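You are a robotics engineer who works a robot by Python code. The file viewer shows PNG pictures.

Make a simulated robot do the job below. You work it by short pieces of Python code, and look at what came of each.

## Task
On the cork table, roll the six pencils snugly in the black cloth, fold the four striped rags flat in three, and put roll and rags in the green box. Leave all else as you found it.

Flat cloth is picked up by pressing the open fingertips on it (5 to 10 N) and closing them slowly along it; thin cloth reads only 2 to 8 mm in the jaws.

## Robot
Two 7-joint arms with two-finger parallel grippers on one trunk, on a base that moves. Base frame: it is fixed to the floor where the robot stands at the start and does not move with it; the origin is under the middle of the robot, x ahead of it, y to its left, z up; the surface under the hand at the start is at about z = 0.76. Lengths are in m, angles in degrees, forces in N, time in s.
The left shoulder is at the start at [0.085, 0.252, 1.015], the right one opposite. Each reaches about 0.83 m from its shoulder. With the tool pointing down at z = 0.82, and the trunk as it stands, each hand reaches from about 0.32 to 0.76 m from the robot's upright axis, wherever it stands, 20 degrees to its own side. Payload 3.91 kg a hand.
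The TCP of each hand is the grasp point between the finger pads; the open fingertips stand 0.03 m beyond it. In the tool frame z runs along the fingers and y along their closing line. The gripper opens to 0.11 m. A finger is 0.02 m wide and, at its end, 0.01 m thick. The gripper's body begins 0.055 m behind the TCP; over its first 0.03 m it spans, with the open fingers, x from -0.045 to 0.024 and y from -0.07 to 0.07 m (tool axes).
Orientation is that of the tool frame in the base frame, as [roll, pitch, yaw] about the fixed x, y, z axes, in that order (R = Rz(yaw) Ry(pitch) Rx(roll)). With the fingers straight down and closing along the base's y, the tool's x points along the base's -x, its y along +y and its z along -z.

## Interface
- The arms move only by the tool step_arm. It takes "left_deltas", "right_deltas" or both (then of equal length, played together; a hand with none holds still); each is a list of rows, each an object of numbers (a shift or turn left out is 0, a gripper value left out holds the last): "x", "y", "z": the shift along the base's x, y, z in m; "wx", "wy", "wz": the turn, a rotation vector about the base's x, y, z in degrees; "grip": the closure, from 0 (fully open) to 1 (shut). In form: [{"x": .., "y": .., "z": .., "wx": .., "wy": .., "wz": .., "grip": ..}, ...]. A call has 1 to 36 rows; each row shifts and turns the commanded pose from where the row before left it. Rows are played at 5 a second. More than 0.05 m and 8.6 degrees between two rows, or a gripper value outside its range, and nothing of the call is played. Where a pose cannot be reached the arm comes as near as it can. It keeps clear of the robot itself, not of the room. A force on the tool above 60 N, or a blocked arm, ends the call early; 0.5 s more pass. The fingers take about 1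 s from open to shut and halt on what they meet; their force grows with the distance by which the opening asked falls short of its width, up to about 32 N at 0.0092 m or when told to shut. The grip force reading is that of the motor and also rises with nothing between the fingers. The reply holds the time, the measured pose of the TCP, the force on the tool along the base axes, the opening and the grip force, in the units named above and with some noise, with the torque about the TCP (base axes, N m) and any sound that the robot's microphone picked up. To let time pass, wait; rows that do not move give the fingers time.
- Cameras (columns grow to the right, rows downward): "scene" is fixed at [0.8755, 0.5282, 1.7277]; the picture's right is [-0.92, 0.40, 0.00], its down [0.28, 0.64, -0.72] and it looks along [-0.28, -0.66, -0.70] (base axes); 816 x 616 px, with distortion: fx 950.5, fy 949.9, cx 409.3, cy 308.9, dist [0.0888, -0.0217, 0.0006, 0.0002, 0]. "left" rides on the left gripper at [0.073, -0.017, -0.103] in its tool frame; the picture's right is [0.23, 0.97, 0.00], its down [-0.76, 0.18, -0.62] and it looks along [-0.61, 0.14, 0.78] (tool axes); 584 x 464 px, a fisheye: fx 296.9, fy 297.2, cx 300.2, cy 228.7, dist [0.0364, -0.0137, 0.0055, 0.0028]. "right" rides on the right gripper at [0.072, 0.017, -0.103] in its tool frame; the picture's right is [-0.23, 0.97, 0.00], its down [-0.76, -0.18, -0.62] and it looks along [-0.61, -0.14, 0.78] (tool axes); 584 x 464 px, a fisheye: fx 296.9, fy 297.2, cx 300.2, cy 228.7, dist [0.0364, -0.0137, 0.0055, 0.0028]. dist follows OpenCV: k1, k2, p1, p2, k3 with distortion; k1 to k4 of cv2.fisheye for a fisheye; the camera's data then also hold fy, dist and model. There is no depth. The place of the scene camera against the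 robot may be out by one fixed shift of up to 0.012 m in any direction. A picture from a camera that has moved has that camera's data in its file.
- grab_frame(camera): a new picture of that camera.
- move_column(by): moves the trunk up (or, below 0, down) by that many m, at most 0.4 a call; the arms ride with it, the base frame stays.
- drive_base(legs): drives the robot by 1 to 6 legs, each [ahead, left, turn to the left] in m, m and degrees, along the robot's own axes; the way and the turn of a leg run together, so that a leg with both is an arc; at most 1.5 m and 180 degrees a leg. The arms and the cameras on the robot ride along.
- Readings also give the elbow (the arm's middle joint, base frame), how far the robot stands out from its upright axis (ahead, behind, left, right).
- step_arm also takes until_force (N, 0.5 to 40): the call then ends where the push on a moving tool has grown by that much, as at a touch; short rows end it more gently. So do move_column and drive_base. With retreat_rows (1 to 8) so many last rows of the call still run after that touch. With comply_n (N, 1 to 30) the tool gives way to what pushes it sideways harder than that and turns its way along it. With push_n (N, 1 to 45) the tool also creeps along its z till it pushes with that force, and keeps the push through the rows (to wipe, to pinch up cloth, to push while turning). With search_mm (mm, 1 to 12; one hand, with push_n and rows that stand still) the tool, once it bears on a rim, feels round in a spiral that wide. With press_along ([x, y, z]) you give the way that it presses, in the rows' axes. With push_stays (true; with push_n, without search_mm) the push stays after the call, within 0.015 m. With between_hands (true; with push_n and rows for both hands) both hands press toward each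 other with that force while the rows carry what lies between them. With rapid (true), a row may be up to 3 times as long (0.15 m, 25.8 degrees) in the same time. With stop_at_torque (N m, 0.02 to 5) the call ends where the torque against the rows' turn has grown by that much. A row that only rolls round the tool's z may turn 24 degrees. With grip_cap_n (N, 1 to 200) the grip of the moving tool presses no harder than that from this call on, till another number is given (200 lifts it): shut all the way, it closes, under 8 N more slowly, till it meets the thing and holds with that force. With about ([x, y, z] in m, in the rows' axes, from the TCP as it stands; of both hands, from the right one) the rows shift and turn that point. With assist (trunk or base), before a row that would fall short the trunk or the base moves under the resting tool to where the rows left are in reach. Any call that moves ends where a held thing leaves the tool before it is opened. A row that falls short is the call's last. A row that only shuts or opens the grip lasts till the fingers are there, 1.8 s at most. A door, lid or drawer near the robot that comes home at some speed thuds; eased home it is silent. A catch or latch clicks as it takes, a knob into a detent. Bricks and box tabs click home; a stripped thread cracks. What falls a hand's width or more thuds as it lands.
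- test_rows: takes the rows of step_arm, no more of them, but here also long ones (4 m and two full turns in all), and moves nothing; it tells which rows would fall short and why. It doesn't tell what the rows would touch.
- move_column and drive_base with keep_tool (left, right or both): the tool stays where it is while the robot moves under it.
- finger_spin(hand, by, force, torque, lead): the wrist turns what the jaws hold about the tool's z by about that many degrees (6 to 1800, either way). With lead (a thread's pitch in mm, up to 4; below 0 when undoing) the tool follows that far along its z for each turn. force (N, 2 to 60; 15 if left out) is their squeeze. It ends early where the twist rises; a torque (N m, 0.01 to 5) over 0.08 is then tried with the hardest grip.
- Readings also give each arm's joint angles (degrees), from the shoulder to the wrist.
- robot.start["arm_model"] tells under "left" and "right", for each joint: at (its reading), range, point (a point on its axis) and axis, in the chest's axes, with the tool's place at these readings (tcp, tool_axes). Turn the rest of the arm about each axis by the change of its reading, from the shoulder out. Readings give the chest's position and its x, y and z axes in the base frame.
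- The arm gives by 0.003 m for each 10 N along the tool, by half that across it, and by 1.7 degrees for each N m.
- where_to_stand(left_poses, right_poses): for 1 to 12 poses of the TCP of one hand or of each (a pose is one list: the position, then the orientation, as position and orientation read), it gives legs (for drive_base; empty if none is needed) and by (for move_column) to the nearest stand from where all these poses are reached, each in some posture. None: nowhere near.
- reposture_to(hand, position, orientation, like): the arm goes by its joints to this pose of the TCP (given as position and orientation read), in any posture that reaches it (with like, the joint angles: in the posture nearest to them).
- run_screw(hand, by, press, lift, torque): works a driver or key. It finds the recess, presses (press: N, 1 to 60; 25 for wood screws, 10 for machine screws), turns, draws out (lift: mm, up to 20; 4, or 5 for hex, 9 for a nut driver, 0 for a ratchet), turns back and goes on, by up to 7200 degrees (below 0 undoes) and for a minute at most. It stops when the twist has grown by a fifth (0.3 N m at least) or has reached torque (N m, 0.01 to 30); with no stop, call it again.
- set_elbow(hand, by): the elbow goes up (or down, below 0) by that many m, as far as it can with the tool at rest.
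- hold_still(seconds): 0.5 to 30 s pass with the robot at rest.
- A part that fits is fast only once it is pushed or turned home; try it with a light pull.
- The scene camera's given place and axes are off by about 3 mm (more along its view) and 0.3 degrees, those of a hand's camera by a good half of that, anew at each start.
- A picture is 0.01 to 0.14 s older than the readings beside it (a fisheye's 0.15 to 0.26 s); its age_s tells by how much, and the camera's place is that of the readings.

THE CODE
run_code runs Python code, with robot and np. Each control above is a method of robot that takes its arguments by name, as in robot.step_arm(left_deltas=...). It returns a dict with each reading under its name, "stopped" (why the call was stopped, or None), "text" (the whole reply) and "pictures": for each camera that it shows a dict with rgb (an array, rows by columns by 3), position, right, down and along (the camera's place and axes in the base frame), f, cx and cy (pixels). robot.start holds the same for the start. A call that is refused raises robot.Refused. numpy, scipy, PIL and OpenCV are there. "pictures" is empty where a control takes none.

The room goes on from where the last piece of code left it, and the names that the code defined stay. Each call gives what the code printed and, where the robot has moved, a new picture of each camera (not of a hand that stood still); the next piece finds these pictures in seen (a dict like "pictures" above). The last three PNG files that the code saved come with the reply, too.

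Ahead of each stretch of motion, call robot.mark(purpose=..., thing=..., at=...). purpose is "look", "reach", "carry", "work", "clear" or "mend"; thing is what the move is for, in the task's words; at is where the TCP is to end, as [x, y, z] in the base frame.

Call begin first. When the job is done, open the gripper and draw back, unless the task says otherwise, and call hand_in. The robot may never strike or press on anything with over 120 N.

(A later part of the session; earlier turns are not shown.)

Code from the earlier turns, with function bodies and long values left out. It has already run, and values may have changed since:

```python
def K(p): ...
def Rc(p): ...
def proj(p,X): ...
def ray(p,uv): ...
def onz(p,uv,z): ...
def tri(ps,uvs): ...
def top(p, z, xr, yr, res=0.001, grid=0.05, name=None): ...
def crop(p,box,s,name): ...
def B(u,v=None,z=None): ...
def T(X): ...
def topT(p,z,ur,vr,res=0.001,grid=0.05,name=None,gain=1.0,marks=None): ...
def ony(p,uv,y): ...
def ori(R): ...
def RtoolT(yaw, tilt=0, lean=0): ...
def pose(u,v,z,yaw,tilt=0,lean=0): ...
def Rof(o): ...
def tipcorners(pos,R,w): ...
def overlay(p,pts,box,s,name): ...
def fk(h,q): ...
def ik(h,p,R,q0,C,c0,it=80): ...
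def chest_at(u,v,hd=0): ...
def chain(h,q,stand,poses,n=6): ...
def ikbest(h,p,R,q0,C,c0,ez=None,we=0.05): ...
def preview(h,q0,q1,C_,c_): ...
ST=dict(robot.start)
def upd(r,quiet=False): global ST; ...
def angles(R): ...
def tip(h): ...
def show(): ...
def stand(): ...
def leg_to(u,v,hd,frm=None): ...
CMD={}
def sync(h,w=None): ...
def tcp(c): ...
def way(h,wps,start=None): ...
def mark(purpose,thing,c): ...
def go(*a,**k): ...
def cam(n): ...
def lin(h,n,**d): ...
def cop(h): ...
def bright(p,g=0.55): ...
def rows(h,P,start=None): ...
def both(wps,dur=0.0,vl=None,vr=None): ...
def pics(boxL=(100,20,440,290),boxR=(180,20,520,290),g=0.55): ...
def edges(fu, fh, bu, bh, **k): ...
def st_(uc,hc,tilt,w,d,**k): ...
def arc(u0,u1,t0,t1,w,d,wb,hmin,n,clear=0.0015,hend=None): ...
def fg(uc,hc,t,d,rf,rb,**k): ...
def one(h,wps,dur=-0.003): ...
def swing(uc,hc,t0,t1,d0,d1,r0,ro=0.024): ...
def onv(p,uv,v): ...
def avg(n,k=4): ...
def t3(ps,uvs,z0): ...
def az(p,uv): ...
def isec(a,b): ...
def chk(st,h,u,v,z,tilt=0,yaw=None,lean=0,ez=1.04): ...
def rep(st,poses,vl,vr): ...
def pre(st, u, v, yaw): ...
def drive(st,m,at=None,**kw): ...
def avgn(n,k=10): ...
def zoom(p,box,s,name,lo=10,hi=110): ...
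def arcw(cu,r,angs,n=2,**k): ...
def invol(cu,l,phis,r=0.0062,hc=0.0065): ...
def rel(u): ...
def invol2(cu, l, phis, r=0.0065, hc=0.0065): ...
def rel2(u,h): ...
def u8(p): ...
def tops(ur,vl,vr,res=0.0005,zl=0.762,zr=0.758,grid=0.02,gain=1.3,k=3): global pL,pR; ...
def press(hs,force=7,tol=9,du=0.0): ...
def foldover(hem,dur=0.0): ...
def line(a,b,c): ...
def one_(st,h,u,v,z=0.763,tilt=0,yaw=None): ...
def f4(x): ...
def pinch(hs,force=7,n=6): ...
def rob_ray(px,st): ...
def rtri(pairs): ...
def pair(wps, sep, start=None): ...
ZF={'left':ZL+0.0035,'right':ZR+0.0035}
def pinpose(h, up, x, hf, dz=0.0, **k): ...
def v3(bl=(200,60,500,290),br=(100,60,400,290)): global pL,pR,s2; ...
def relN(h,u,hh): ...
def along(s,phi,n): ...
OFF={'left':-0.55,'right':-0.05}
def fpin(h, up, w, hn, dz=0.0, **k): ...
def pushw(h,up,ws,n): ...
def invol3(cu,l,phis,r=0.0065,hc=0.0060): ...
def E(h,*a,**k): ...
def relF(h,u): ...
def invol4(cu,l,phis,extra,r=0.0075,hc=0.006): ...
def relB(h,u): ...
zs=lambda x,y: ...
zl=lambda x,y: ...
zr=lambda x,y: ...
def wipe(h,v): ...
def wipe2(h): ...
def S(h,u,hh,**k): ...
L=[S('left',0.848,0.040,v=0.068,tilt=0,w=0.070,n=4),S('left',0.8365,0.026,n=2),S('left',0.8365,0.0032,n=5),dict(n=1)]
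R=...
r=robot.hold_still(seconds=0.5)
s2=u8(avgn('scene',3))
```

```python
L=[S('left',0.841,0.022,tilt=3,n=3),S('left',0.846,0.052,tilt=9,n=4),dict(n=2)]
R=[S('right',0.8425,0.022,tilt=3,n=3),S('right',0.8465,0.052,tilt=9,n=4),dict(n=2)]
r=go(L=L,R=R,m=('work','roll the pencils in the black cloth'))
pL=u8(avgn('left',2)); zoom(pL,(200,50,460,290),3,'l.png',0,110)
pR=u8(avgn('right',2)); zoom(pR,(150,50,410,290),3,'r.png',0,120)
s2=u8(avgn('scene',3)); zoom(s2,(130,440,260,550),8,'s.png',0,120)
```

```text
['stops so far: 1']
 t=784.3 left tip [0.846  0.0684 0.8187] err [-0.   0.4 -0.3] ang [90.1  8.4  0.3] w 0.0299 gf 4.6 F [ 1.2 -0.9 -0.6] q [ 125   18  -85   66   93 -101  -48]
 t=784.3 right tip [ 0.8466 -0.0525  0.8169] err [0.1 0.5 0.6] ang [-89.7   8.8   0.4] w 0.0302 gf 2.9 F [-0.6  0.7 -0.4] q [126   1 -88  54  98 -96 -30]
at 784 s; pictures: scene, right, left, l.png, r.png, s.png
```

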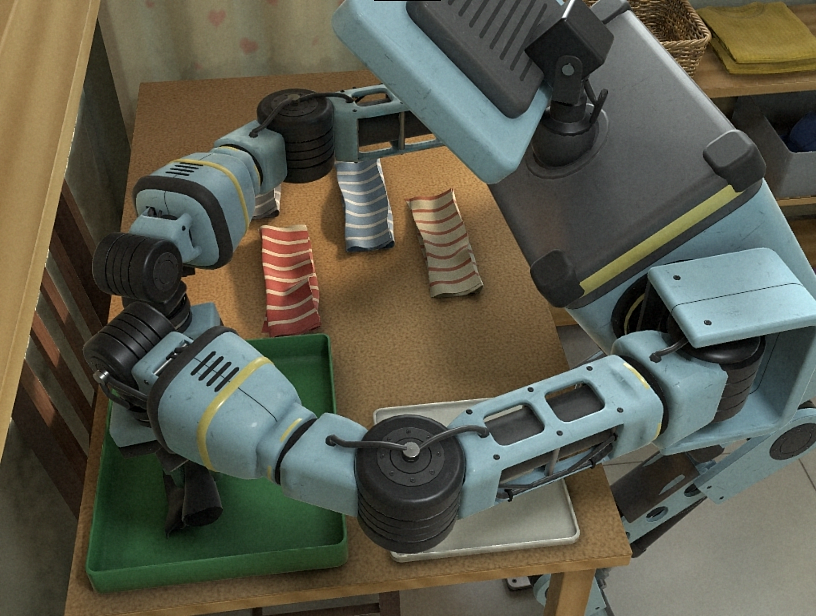

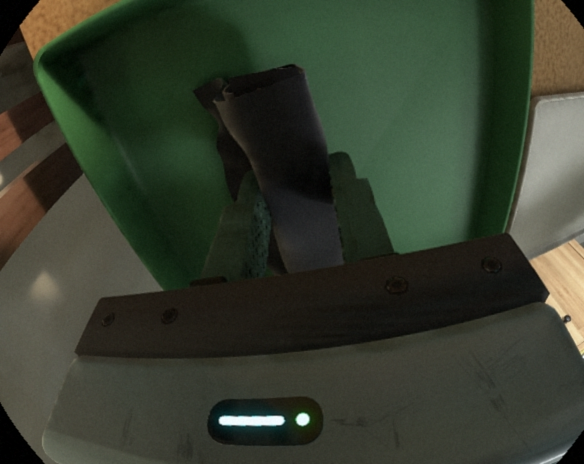

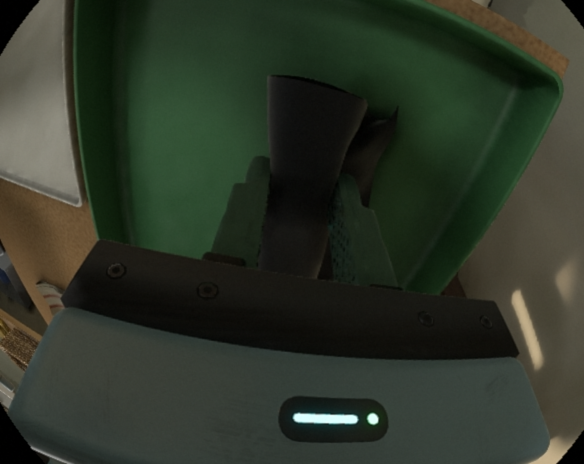

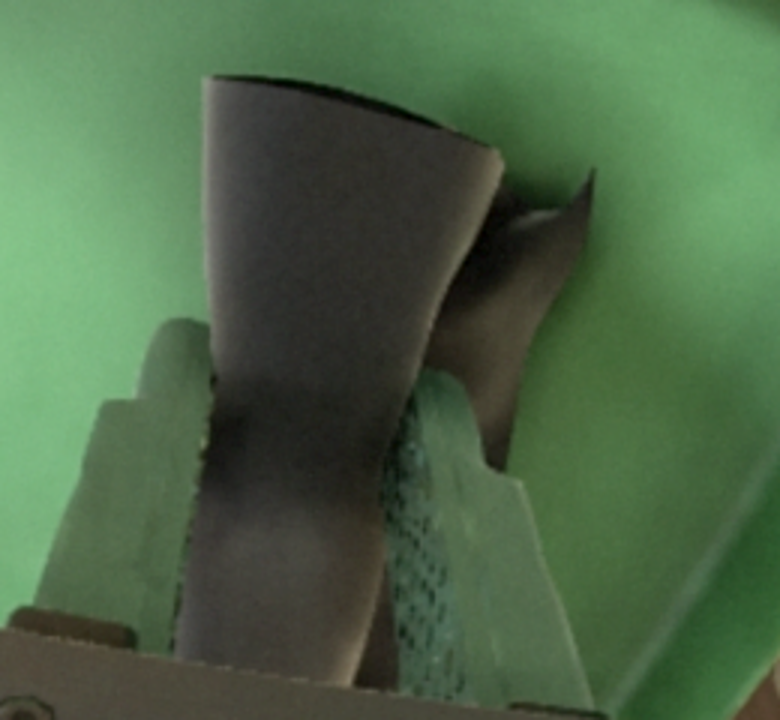

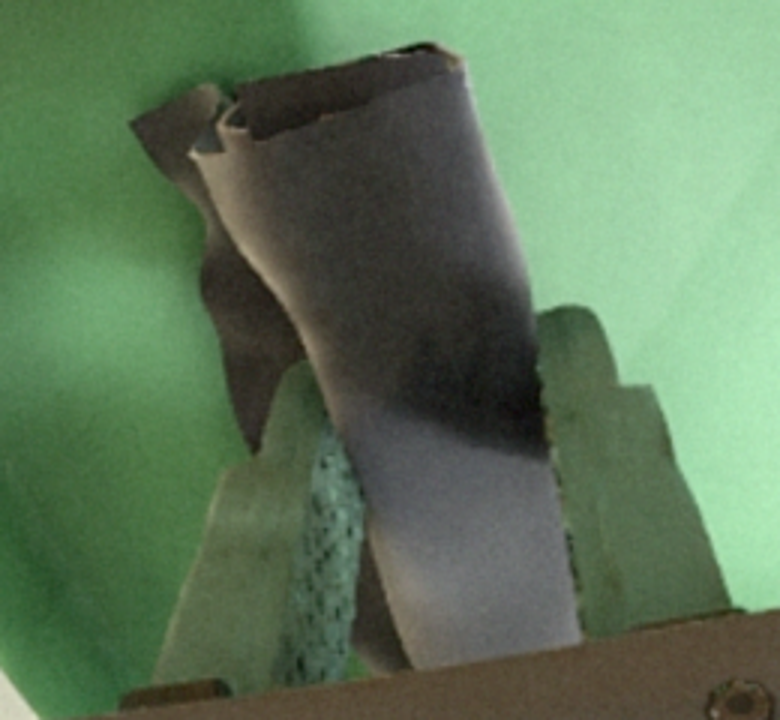

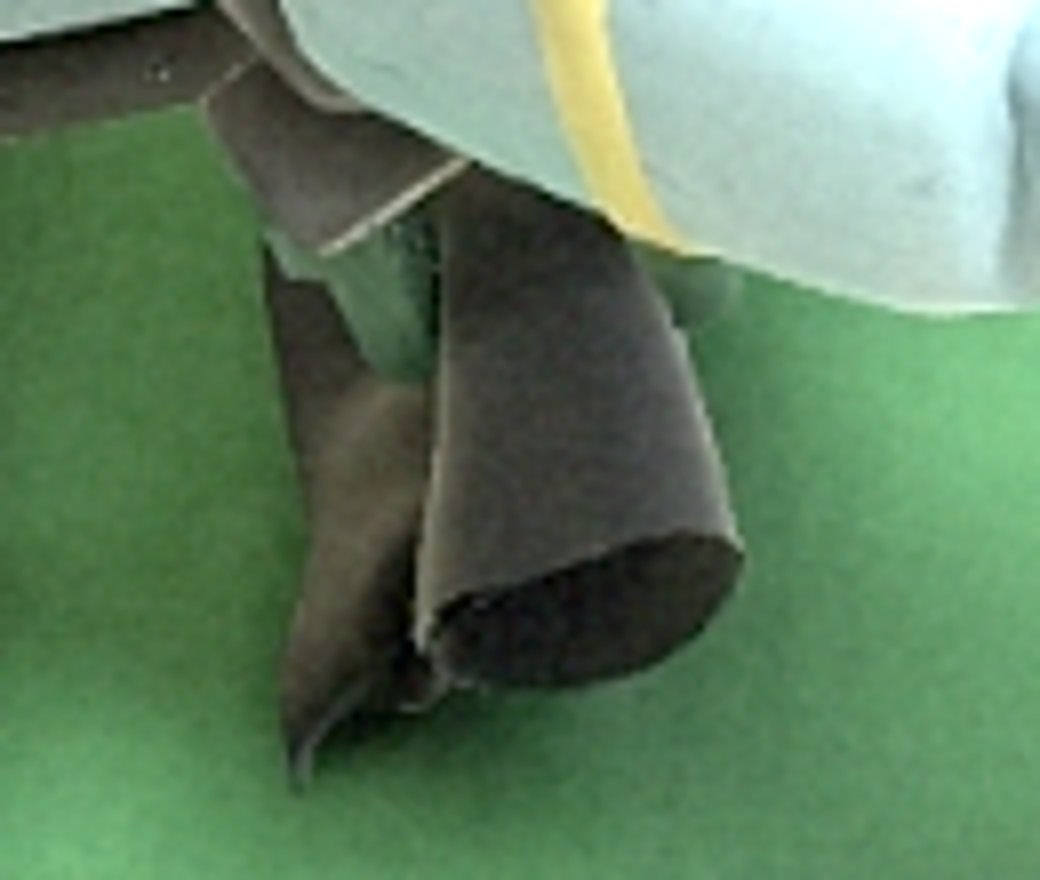

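```python
X,e=tri([s2,pL],[(166.6,538.3),(397.2,106.2)]); print('left corner',T(X).round(4),np.round(e,4))
for z in (0.767,0.775,0.785):
    print(z,'L corner',T(onz(pL,(397.2,106.2),z)).round(3),'L hem',T(onz(pL,(200+510/3,50+460/3),z)).round(3),'scene corner',T(onz(s2,(166.6,538.3),z)).round(3),'scene hem',T(onz(s2,(130+265/8,440+260/8),z)).round(3))
    print(z,'R corner',T(onz(pR,(150+130/3,50+122/3),z-0.003)).round(3),'R hem',T(onz(pR,(150+250/3,50+450/3),z-0.003)).round(3),T(onz(pR,(150+202/3,50+290/3),z-0.003)).round(3))
print(T(pL['position']),T(pR['position']))
s3=u8(avgn('scene',8)); zoom(s3,(150,490,230,555),14,'s.png',0,90)
```

```text
left corner [0.8913 0.1117 0.7728] [0.0025 0.0025]
0.767 L corner [[0.89  0.111 0.767]] L hem [[0.898 0.039 0.767]] scene corner [[0.895 0.107 0.767]] scene hem [[0.904 0.013 0.767]]
0.767 R corner [[ 0.894 -0.105  0.764]] R hem [[ 0.896 -0.023  0.764]] [[ 0.892 -0.065  0.764]]
0.775 L corner [[0.888 0.112 0.775]] L hem [[0.896 0.043 0.775]] scene corner [[0.893 0.113 0.775]] scene hem [[0.902 0.02  0.775]]
0.775 R corner [[ 0.892 -0.105  0.772]] R hem [[ 0.894 -0.027  0.772]] [[ 0.89  -0.067  0.772]]
0.785 L corner [[0.886 0.114 0.785]] L hem [[0.893 0.049 0.785]] scene corner [[0.891 0.119 0.785]] scene hem [[0.9   0.027 0.785]]
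0.785 R corner [[ 0.89  -0.107  0.782]] R hem [[ 0.891 -0.033  0.782]] [[ 0.888 -0.071  0.782]]
[0.84809459 0.14084065 0.9539    ] [ 0.85112747 -0.1254963   0.95      ]
at 784 s; pictures: s.png
```

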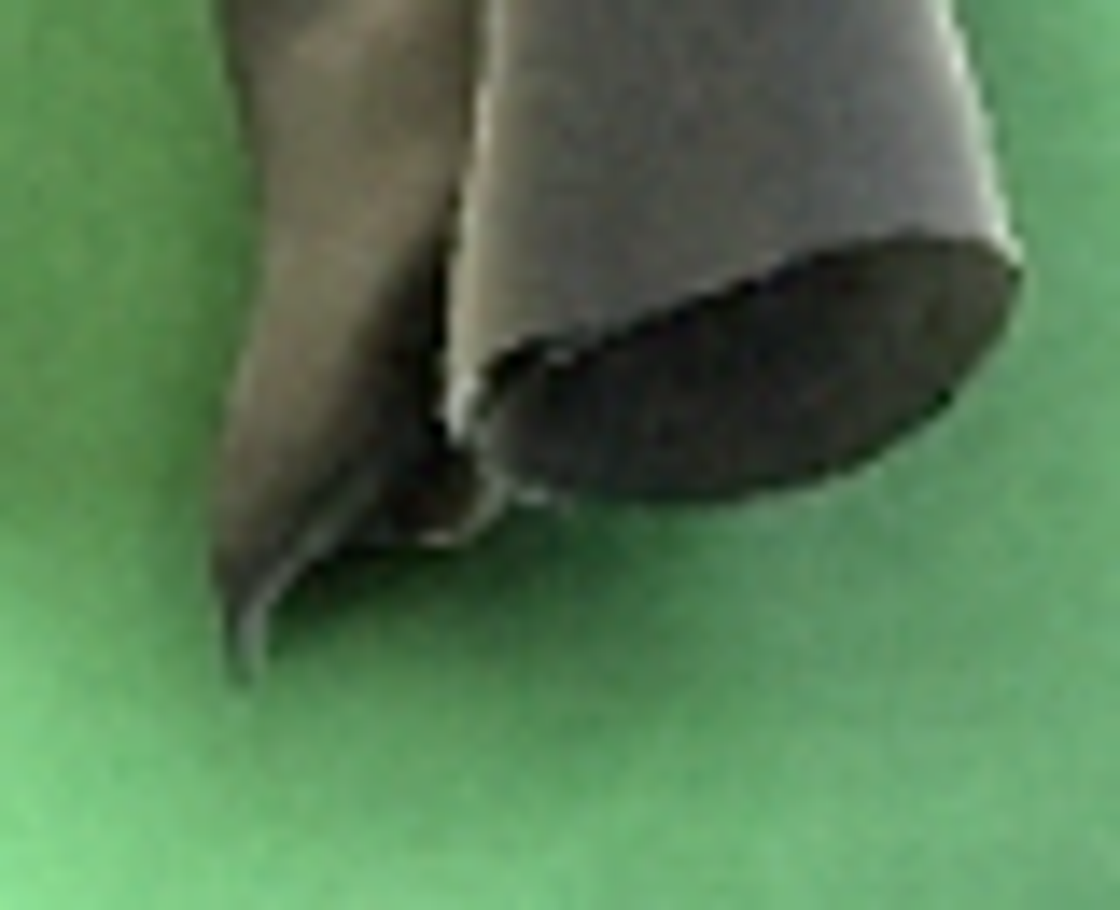

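```python
for tl in (22,26,30):
    L=[S('left',0.835,0.066,tilt=14,n=3),S('left',0.815,0.068,tilt=tl,n=3),dict(n=2)]
    R=[S('right',0.8355,0.066,tilt=14,n=3),S('right',0.8155,0.068,tilt=tl,n=3),dict(n=2)]
    print(tl); go(L=L,R=R,test=True)
```

```text
22
every row is in reach
26
every row is in reach
30
every row is in reach
at 784 s; pictures: scene
```

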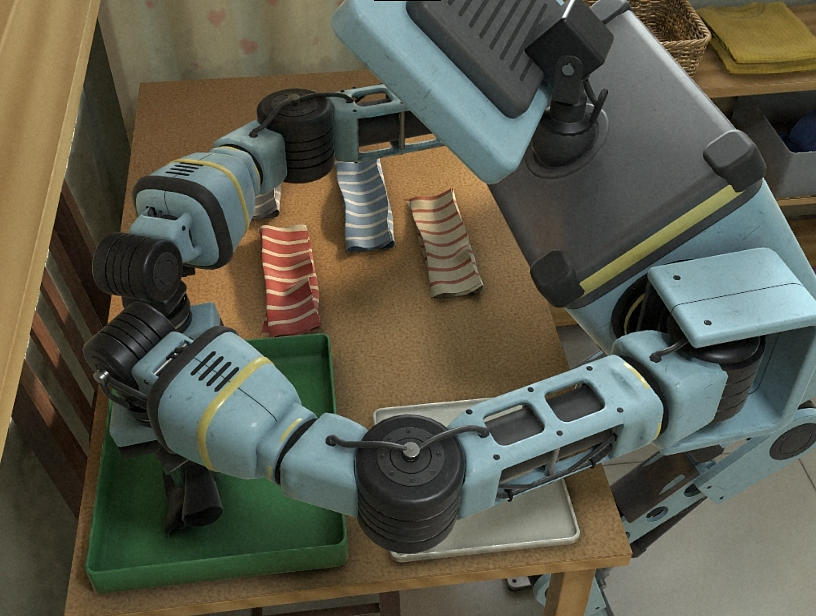

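```python
L=[S('left',0.833,0.066,tilt=16,n=3),S('left',0.808,0.070,tilt=28,n=3),dict(n=2)]
R=[S('right',0.8335,0.066,tilt=16,n=3),S('right',0.8085,0.070,tilt=28,n=3),dict(n=2)]
r=go(L=L,R=R,m=('work','roll the pencils in the black cloth'))
pL=u8(avgn('left',2)); zoom(pL,(200,50,460,290),3,'l.png',0,110)
pR=u8(avgn('right',2)); zoom(pR,(150,50,410,290),3,'r.png',0,120)
s2=u8(avgn('scene',4)); zoom(s2,(170,440,300,550),8,'s.png',0,120)
```

```text
['stops so far: 1']
 t=786.0 left tip [0.808  0.0686 0.8366] err [ 0.   0.6 -0.4] ang [90.  27.6  0.2] w 0.0299 gf 4.2 F [ 1.  -1.1 -1.1] q [ 130   12  -97   53  113 -111  -54]
 t=786.0 right tip [ 0.8085 -0.0527  0.8342] err [ 0.   0.3 -0.1] ang [-89.7  27.7   0.4] w 0.0302 gf 2.6 F [-0.1  1.1  0. ] q [ 125   -5  -84   39  108 -110  -35]
at 787 s; pictures: scene, right, left, l.png, r.png, s.png
```

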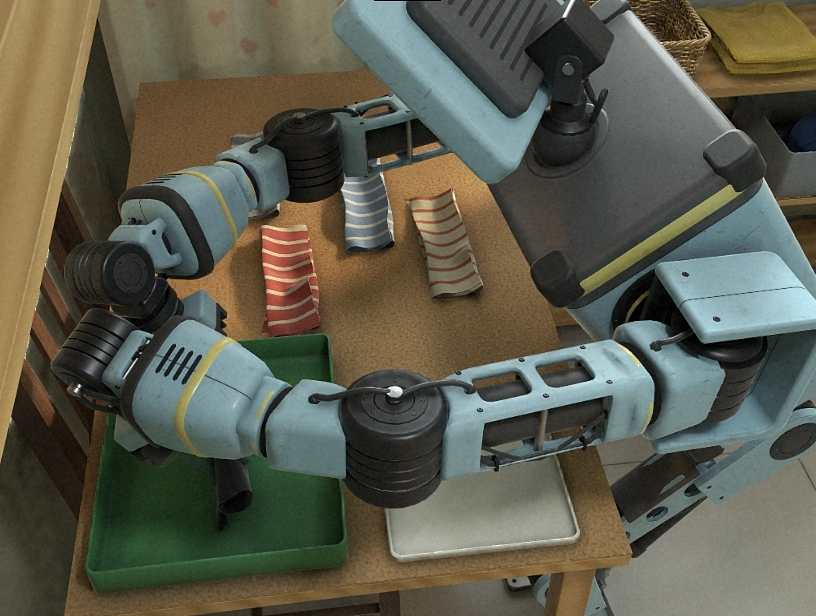

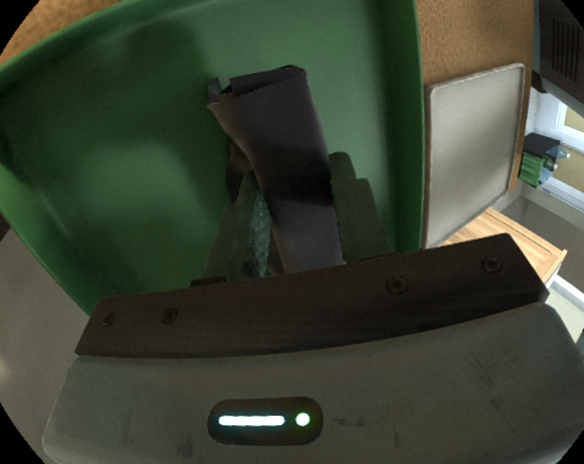

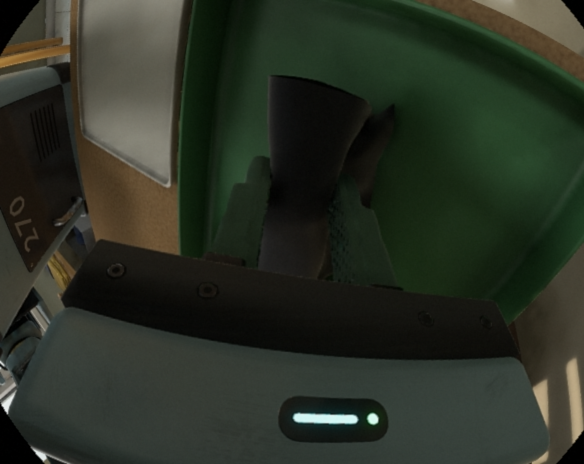

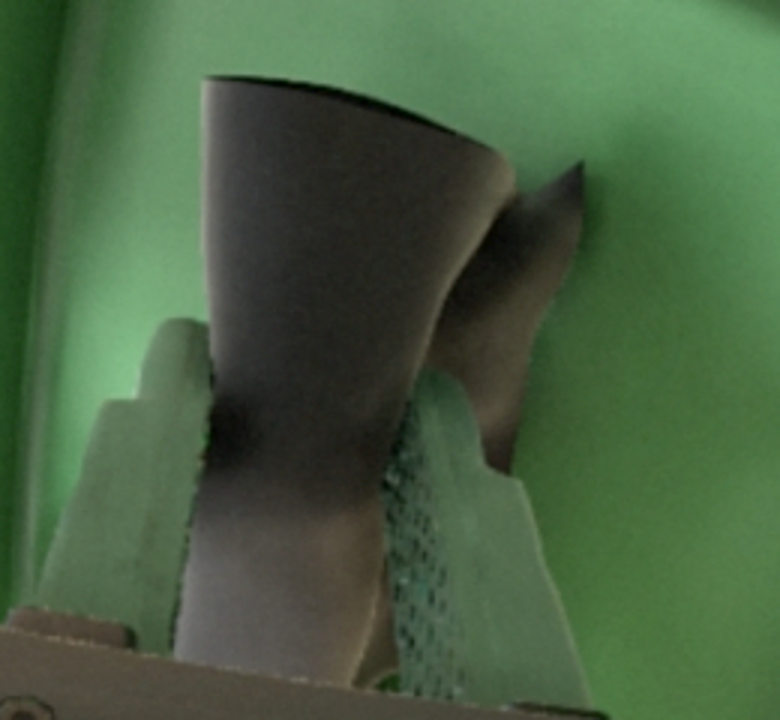

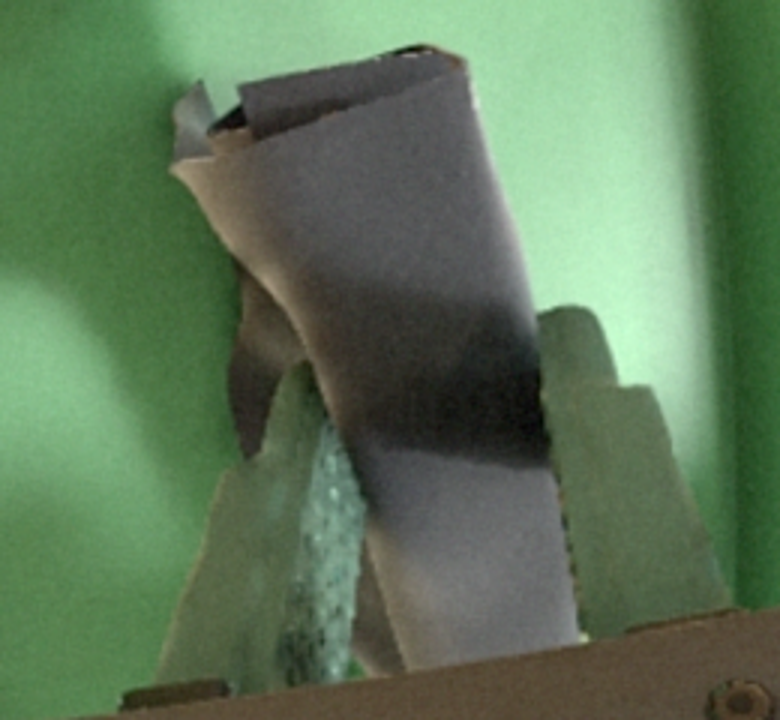

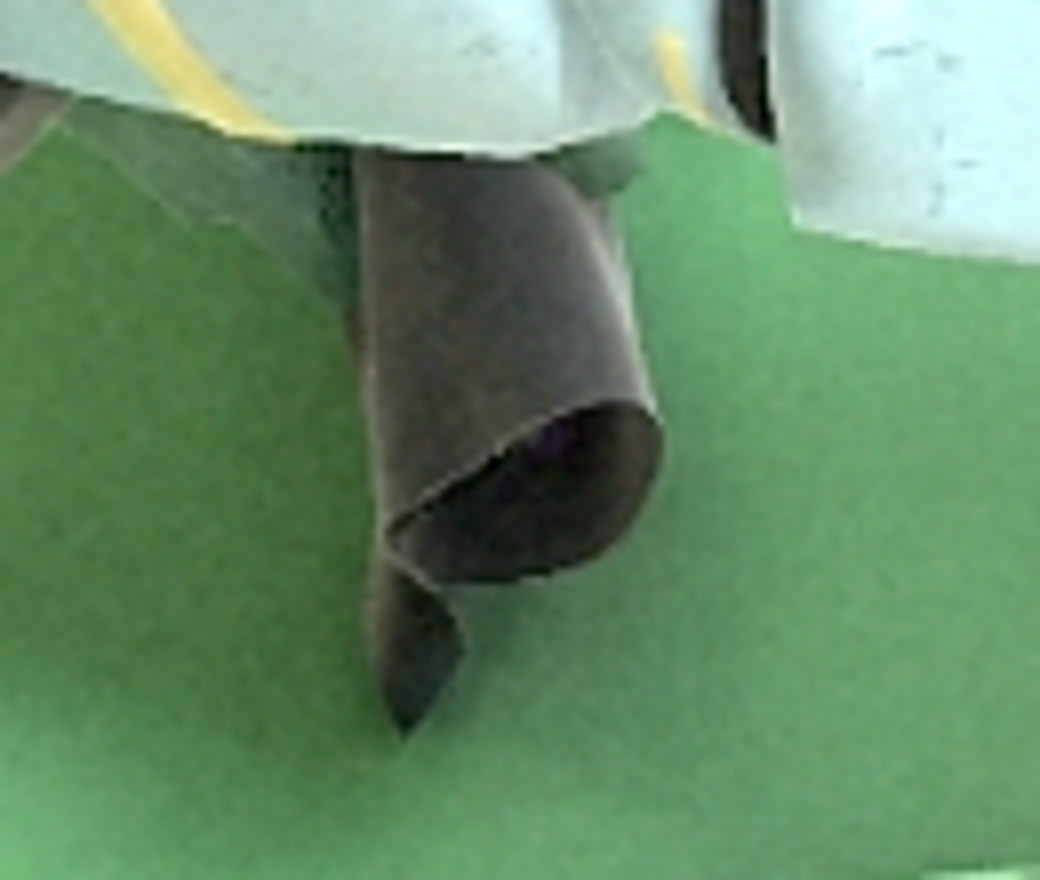

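```python
def sw(h): return [S(h,0.815,0.058,tilt=27,n=2),S(h,0.833,0.046,tilt=22,n=3),S(h,0.853,0.031,tilt=16,n=3),S(h,0.872,0.020,tilt=8,n=3),S(h,0.900,0.014,tilt=-4,n=4),dict(n=2)]
L=sw('left'); R=sw('right')
go(L=L,R=R,test=True)
r=go(L=L,R=R,m=('work','roll the pencils in the black cloth'))
tops((0.80,0.98),(-0.03,0.14),(-0.14,0.03),0.00027,0.768,0.765,0.02,2.2)
s2=u8(avgn('scene',4)); zoom(s2,(100,450,230,560),8,'s.png',0,120)
```

```text
every row is in reach
   ['stops so far: 1']
 t=790.6 left tip [0.8999 0.068  0.7813] err [-0.1  0.   0.3] ang [89.8 -4.6  0.2] w 0.0299 gf 4.8 F [ 1.1 -0.3 -0.1] q [128  17 -99  65  93 -81 -50]
 t=790.6 right tip [ 0.8995 -0.053   0.7787] err [-0.5 -0.   0.4] ang [-89.9  -4.3   0.3] w 0.0302 gf 2.6 F [-1.2 -0.1  0. ] q [125   1 -93  53  88 -85 -31]
at 791 s; pictures: scene, right, left, top.png, s.png
```

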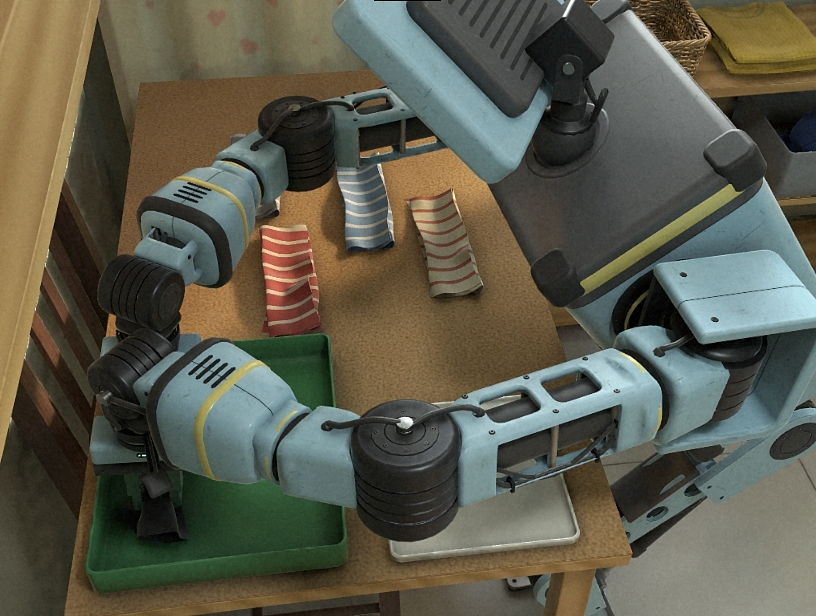

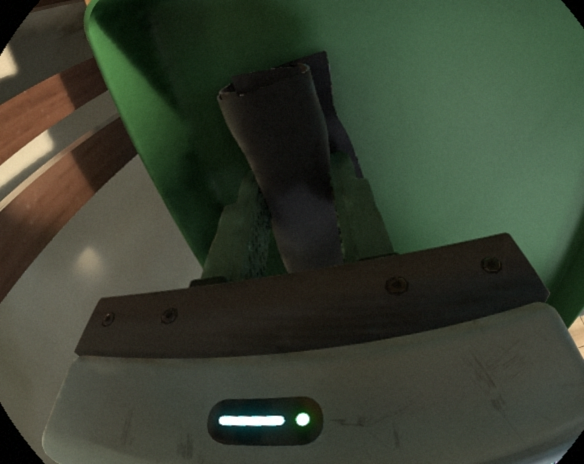

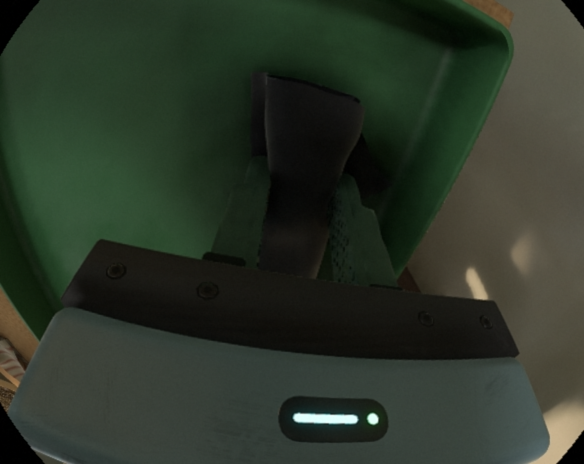

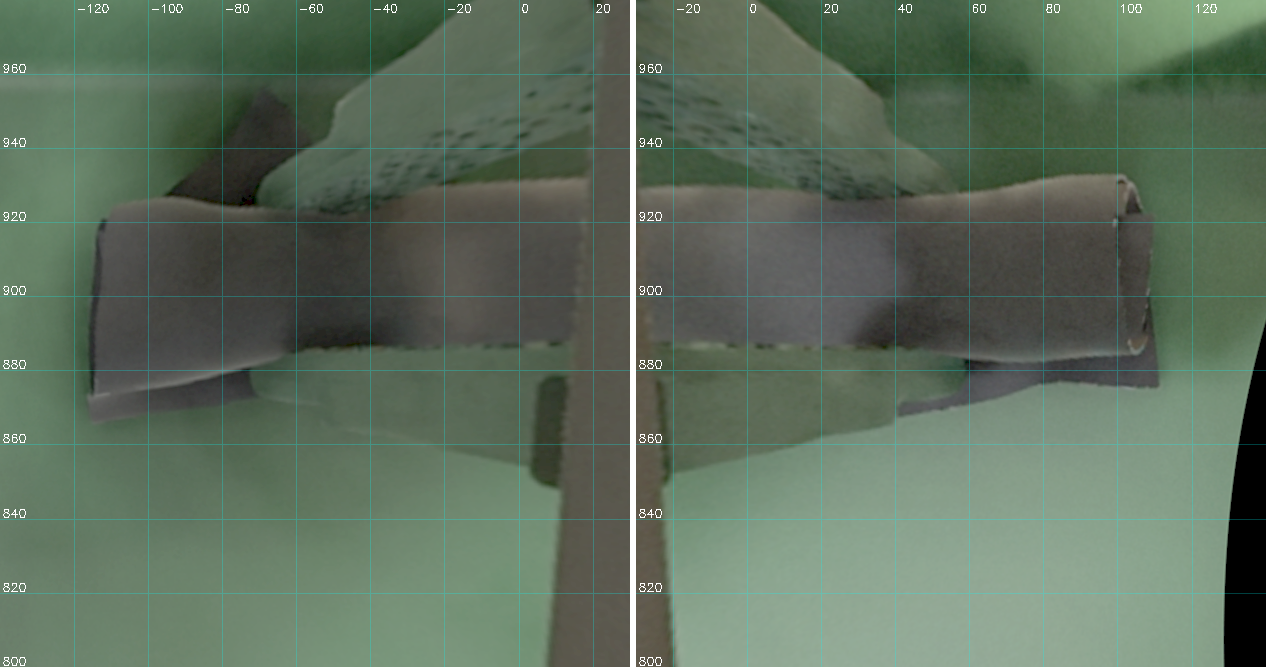

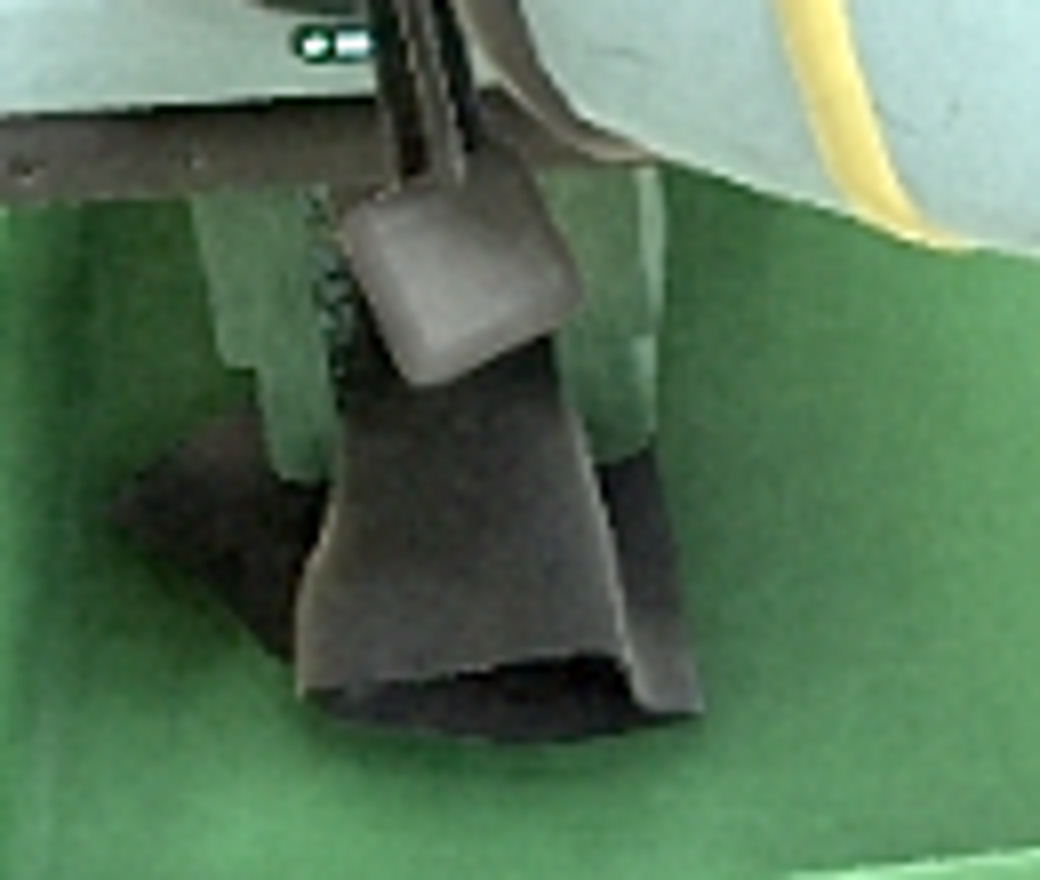

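```python
def w1(h): return [S(h,0.888,0.045,tilt=0,n=3),S(h,0.825,0.095,tilt=8,n=4),S(h,0.740,0.114,tilt=13,n=4),S(h,0.668,0.112,tilt=16,n=4),S(h,0.645,0.092,tilt=17,n=3),S(h,0.645,0.078,tilt=17,n=2),dict(n=1)]
def w2(h): return [S(h,0.666,0.068,tilt=14,n=3),S(h,0.697,0.058,tilt=9,n=3),S(h,0.728,0.047,tilt=4,n=3),S(h,0.745,0.026,tilt=1,n=3),S(h,0.775,0.017,tilt=0,n=3),dict(n=1)]
go(L=w1('left')+w2('left')[:-1],R=w1('right')+w2('right')[:-1],test=True)
r=go(L=w1('left'),R=w1('right'),m=('mend','roll of pencils (tuck the tail under)'))
pL=u8(avgn('left',2)); zoom(pL,(200,50,460,290),3,'l.png',0,130)
pR=u8(avgn('right',2)); zoom(pR,(150,50,410,290),3,'r.png',0,140)
s2=u8(avgn('scene',4)); zoom(s2,(300,420,430,560),7,'s.png',0,160)
```

```text
every row is in reach
   ['stops so far: 1']
 t=794.9 left tip [0.6451 0.0682 0.8449] err [ 0.1  0.2 -0.1] ang [89.9 16.5  0.2] w 0.0299 gf 4.0 F [ 0.6 -1.1 -1.1] q [136  37 -96 114 114 -94 -21]
 t=794.9 right tip [ 0.6447 -0.0528  0.8428] err [-0.3  0.2  0.5] ang [-89.8  16.8   0.4] w 0.0299 gf 2.7 F [-0.2  1.1  0. ] q [127  11 -85  99 109 -93   6]
at 795 s; pictures: scene, right, left, l.png, r.png, s.png
```

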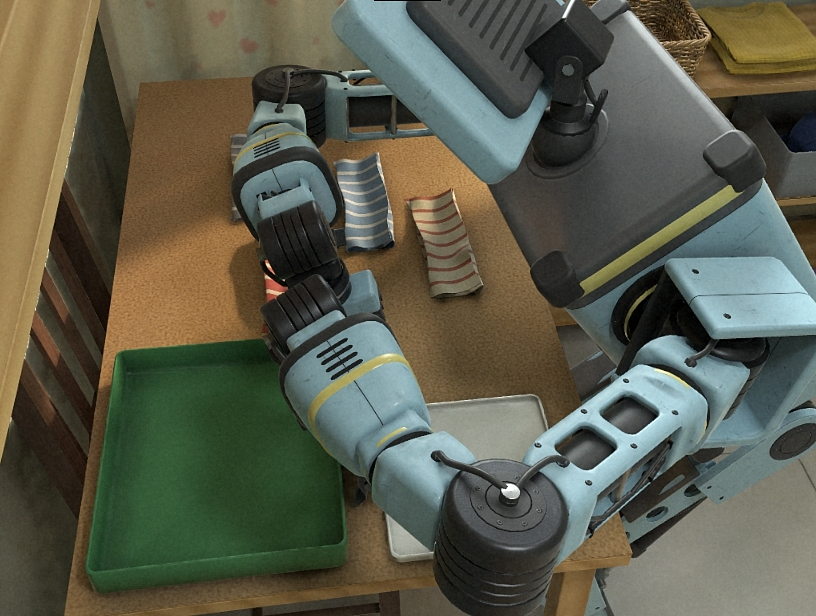

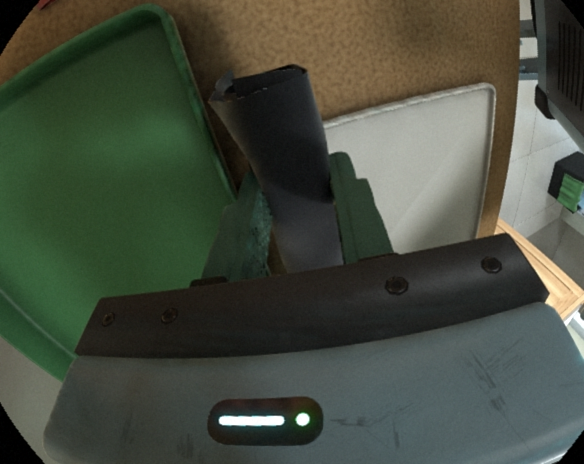

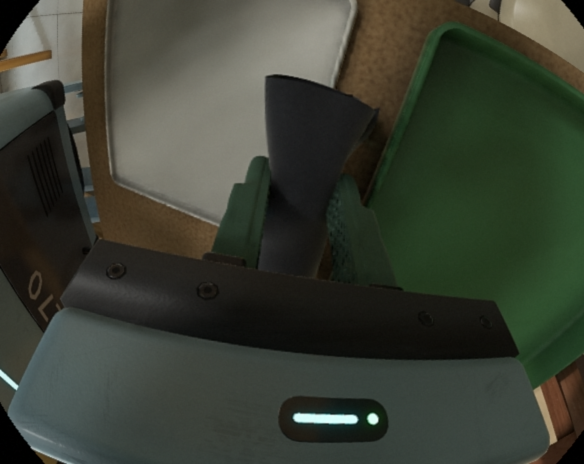

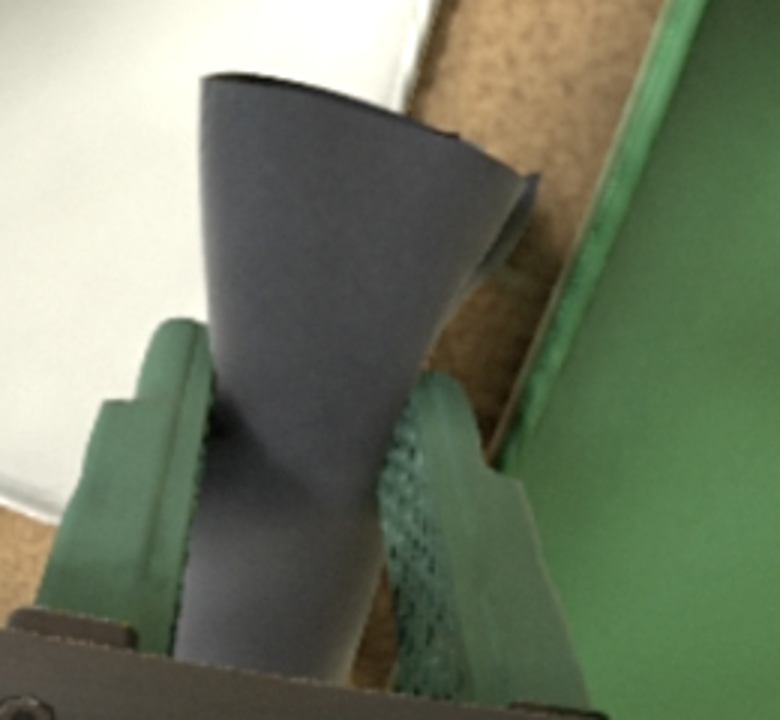

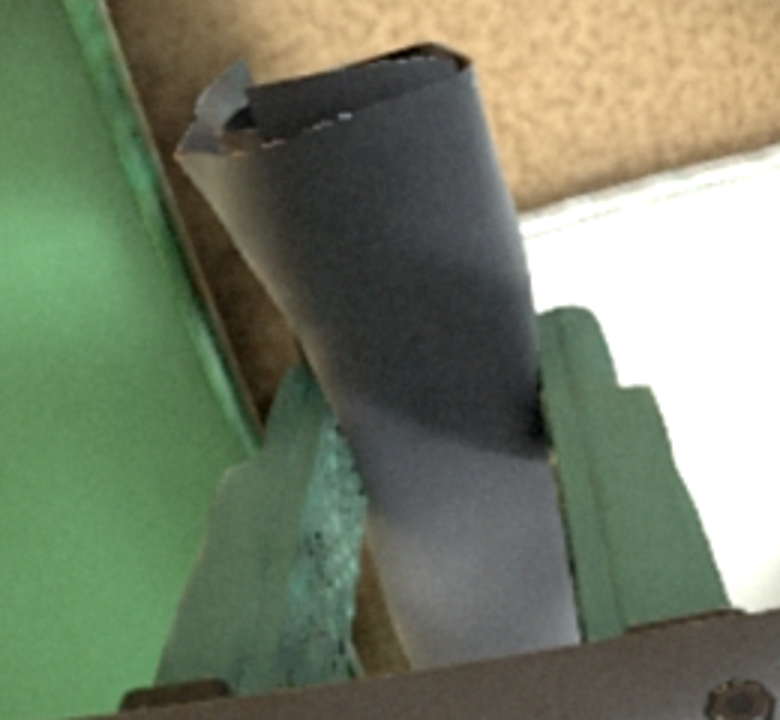

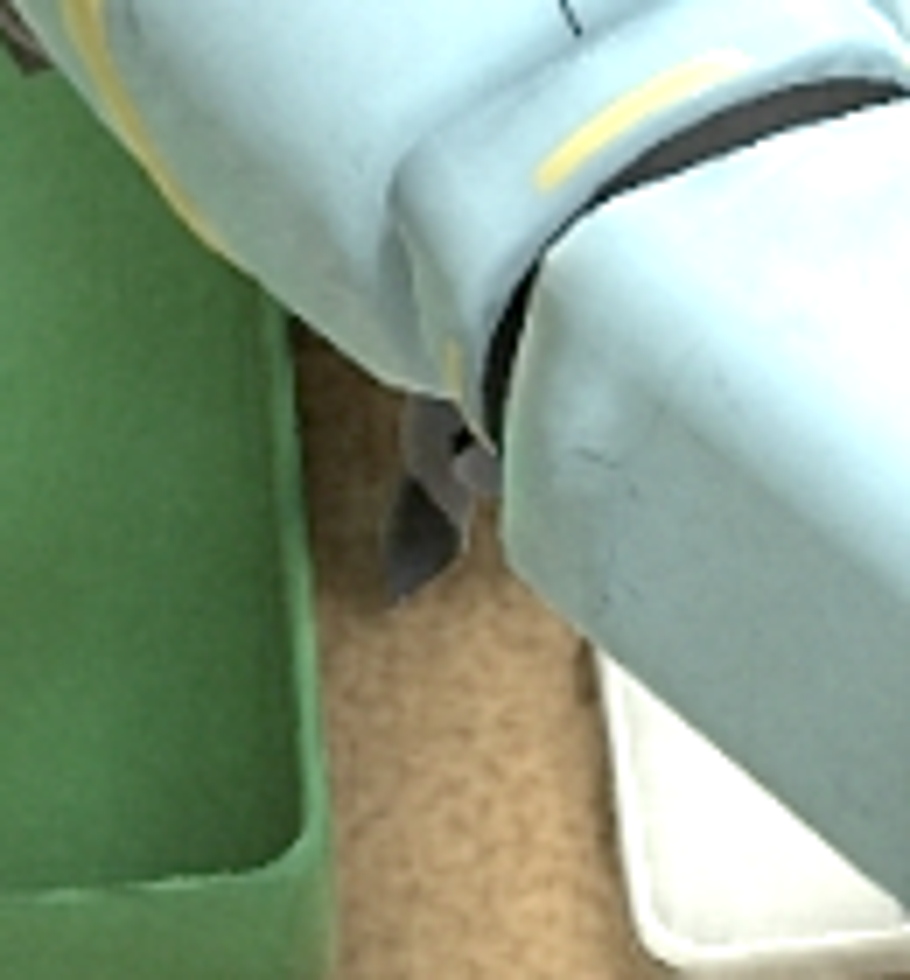

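```python
r=go(L=w2('left'),R=w2('right'),m=('mend','roll of pencils (tuck the tail under)'))
tops((0.68,0.86),(-0.03,0.14),(-0.14,0.03),0.00027,0.768,0.765,0.02,2.2)
s2=u8(avgn('scene',4)); zoom(s2,(210,440,350,560),7,'s.png',0,120)
```

```text
['stops so far: 1']
 t=798.5 left tip [0.7757 0.0686 0.7835] err [ 0.7  0.6 -0.5] ang [89.7 -0.5  0.2] w 0.0299 gf 4.3 F [ 1.  -0.5 -0.5] q [129  32 -98  98  92 -84 -31]
 t=798.5 right tip [ 0.7747 -0.0527  0.7822] err [-0.3  0.3  0.9] ang [-90.   -0.3   0.3] w 0.0302 gf 2.9 F [-1.1 -0.1  0.3] q [125  10 -93  86  90 -87  -7]
at 799 s; pictures: scene, right, left, top.png, s.png
```

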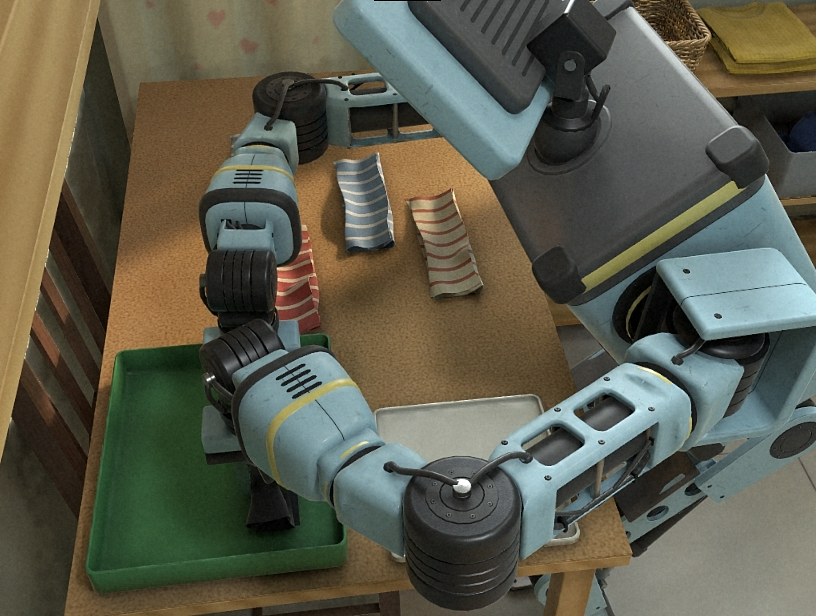

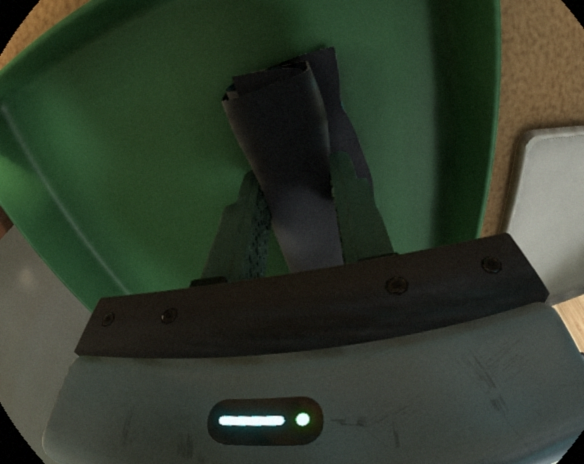

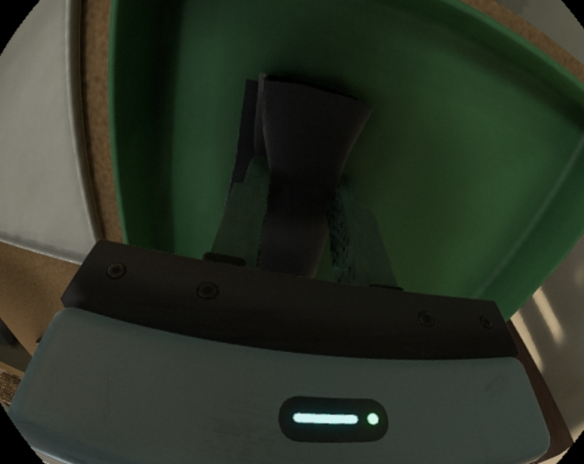

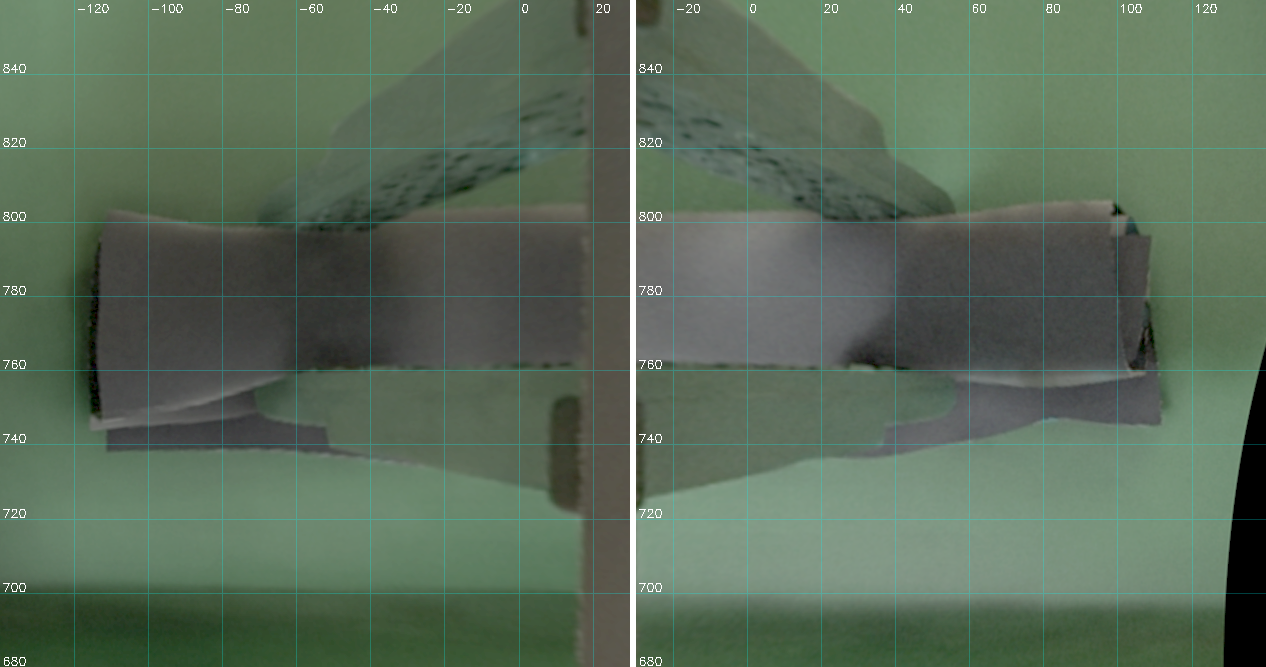

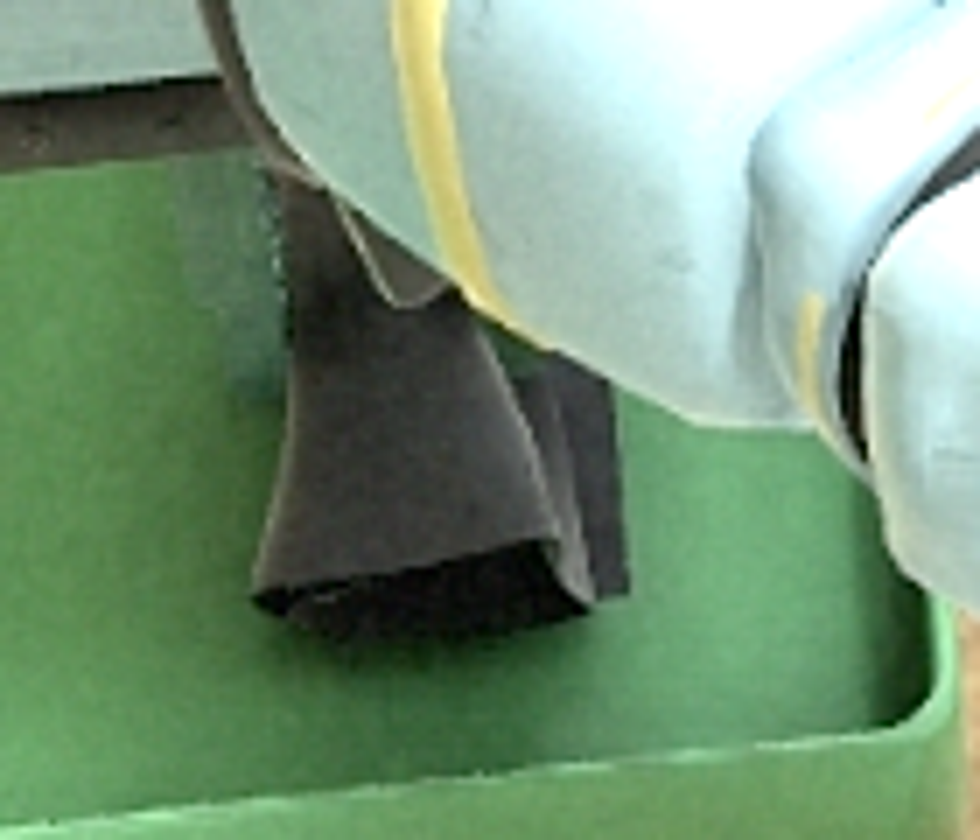

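```python
def w3(h): return [S(h,0.825,0.0155,tilt=0,n=4),S(h,0.885,0.015,tilt=-4,n=4),S(h,0.917,0.016,tilt=-18,n=4),S(h,0.931,0.0175,tilt=-34,n=4),dict(n=2)]
go(L=w3('left'),R=w3('right'),test=True)
r=go(L=w3('left'),R=w3('right'),m=('carry','roll of pencils'))
pL=u8(avgn('left',2)); zoom(pL,(200,40,460,290),3,'l.png',0,110)
pR=u8(avgn('right',2)); zoom(pR,(150,30,410,290),3,'r.png',0,120)
s2=u8(avgn('scene',6)); zoom(s2,(90,460,200,560),9,'s.png',0,110)
```

```text
every row is in reach
   ['stops so far: 1']
 t=802.6 left tip [0.9312 0.0682 0.7846] err [0.2 0.2 0.1] ang [ 89.8 -34.5   0.3] w 0.0299 gf 4.2 F [ 0.3 -1.1  0.5] q [ 127   27 -102   88   61  -61  -25]
 t=802.6 right tip [ 0.9303 -0.0526  0.7825] err [-0.7  0.4  0.7] ang [-89.8 -34.3   0.4] w 0.0302 gf 2.8 F [-0.6  0.  -0.5] q [ 127    7 -104   77   61  -72   -5]
at 803 s; pictures: scene, right, left, l.png, r.png, s.png
```

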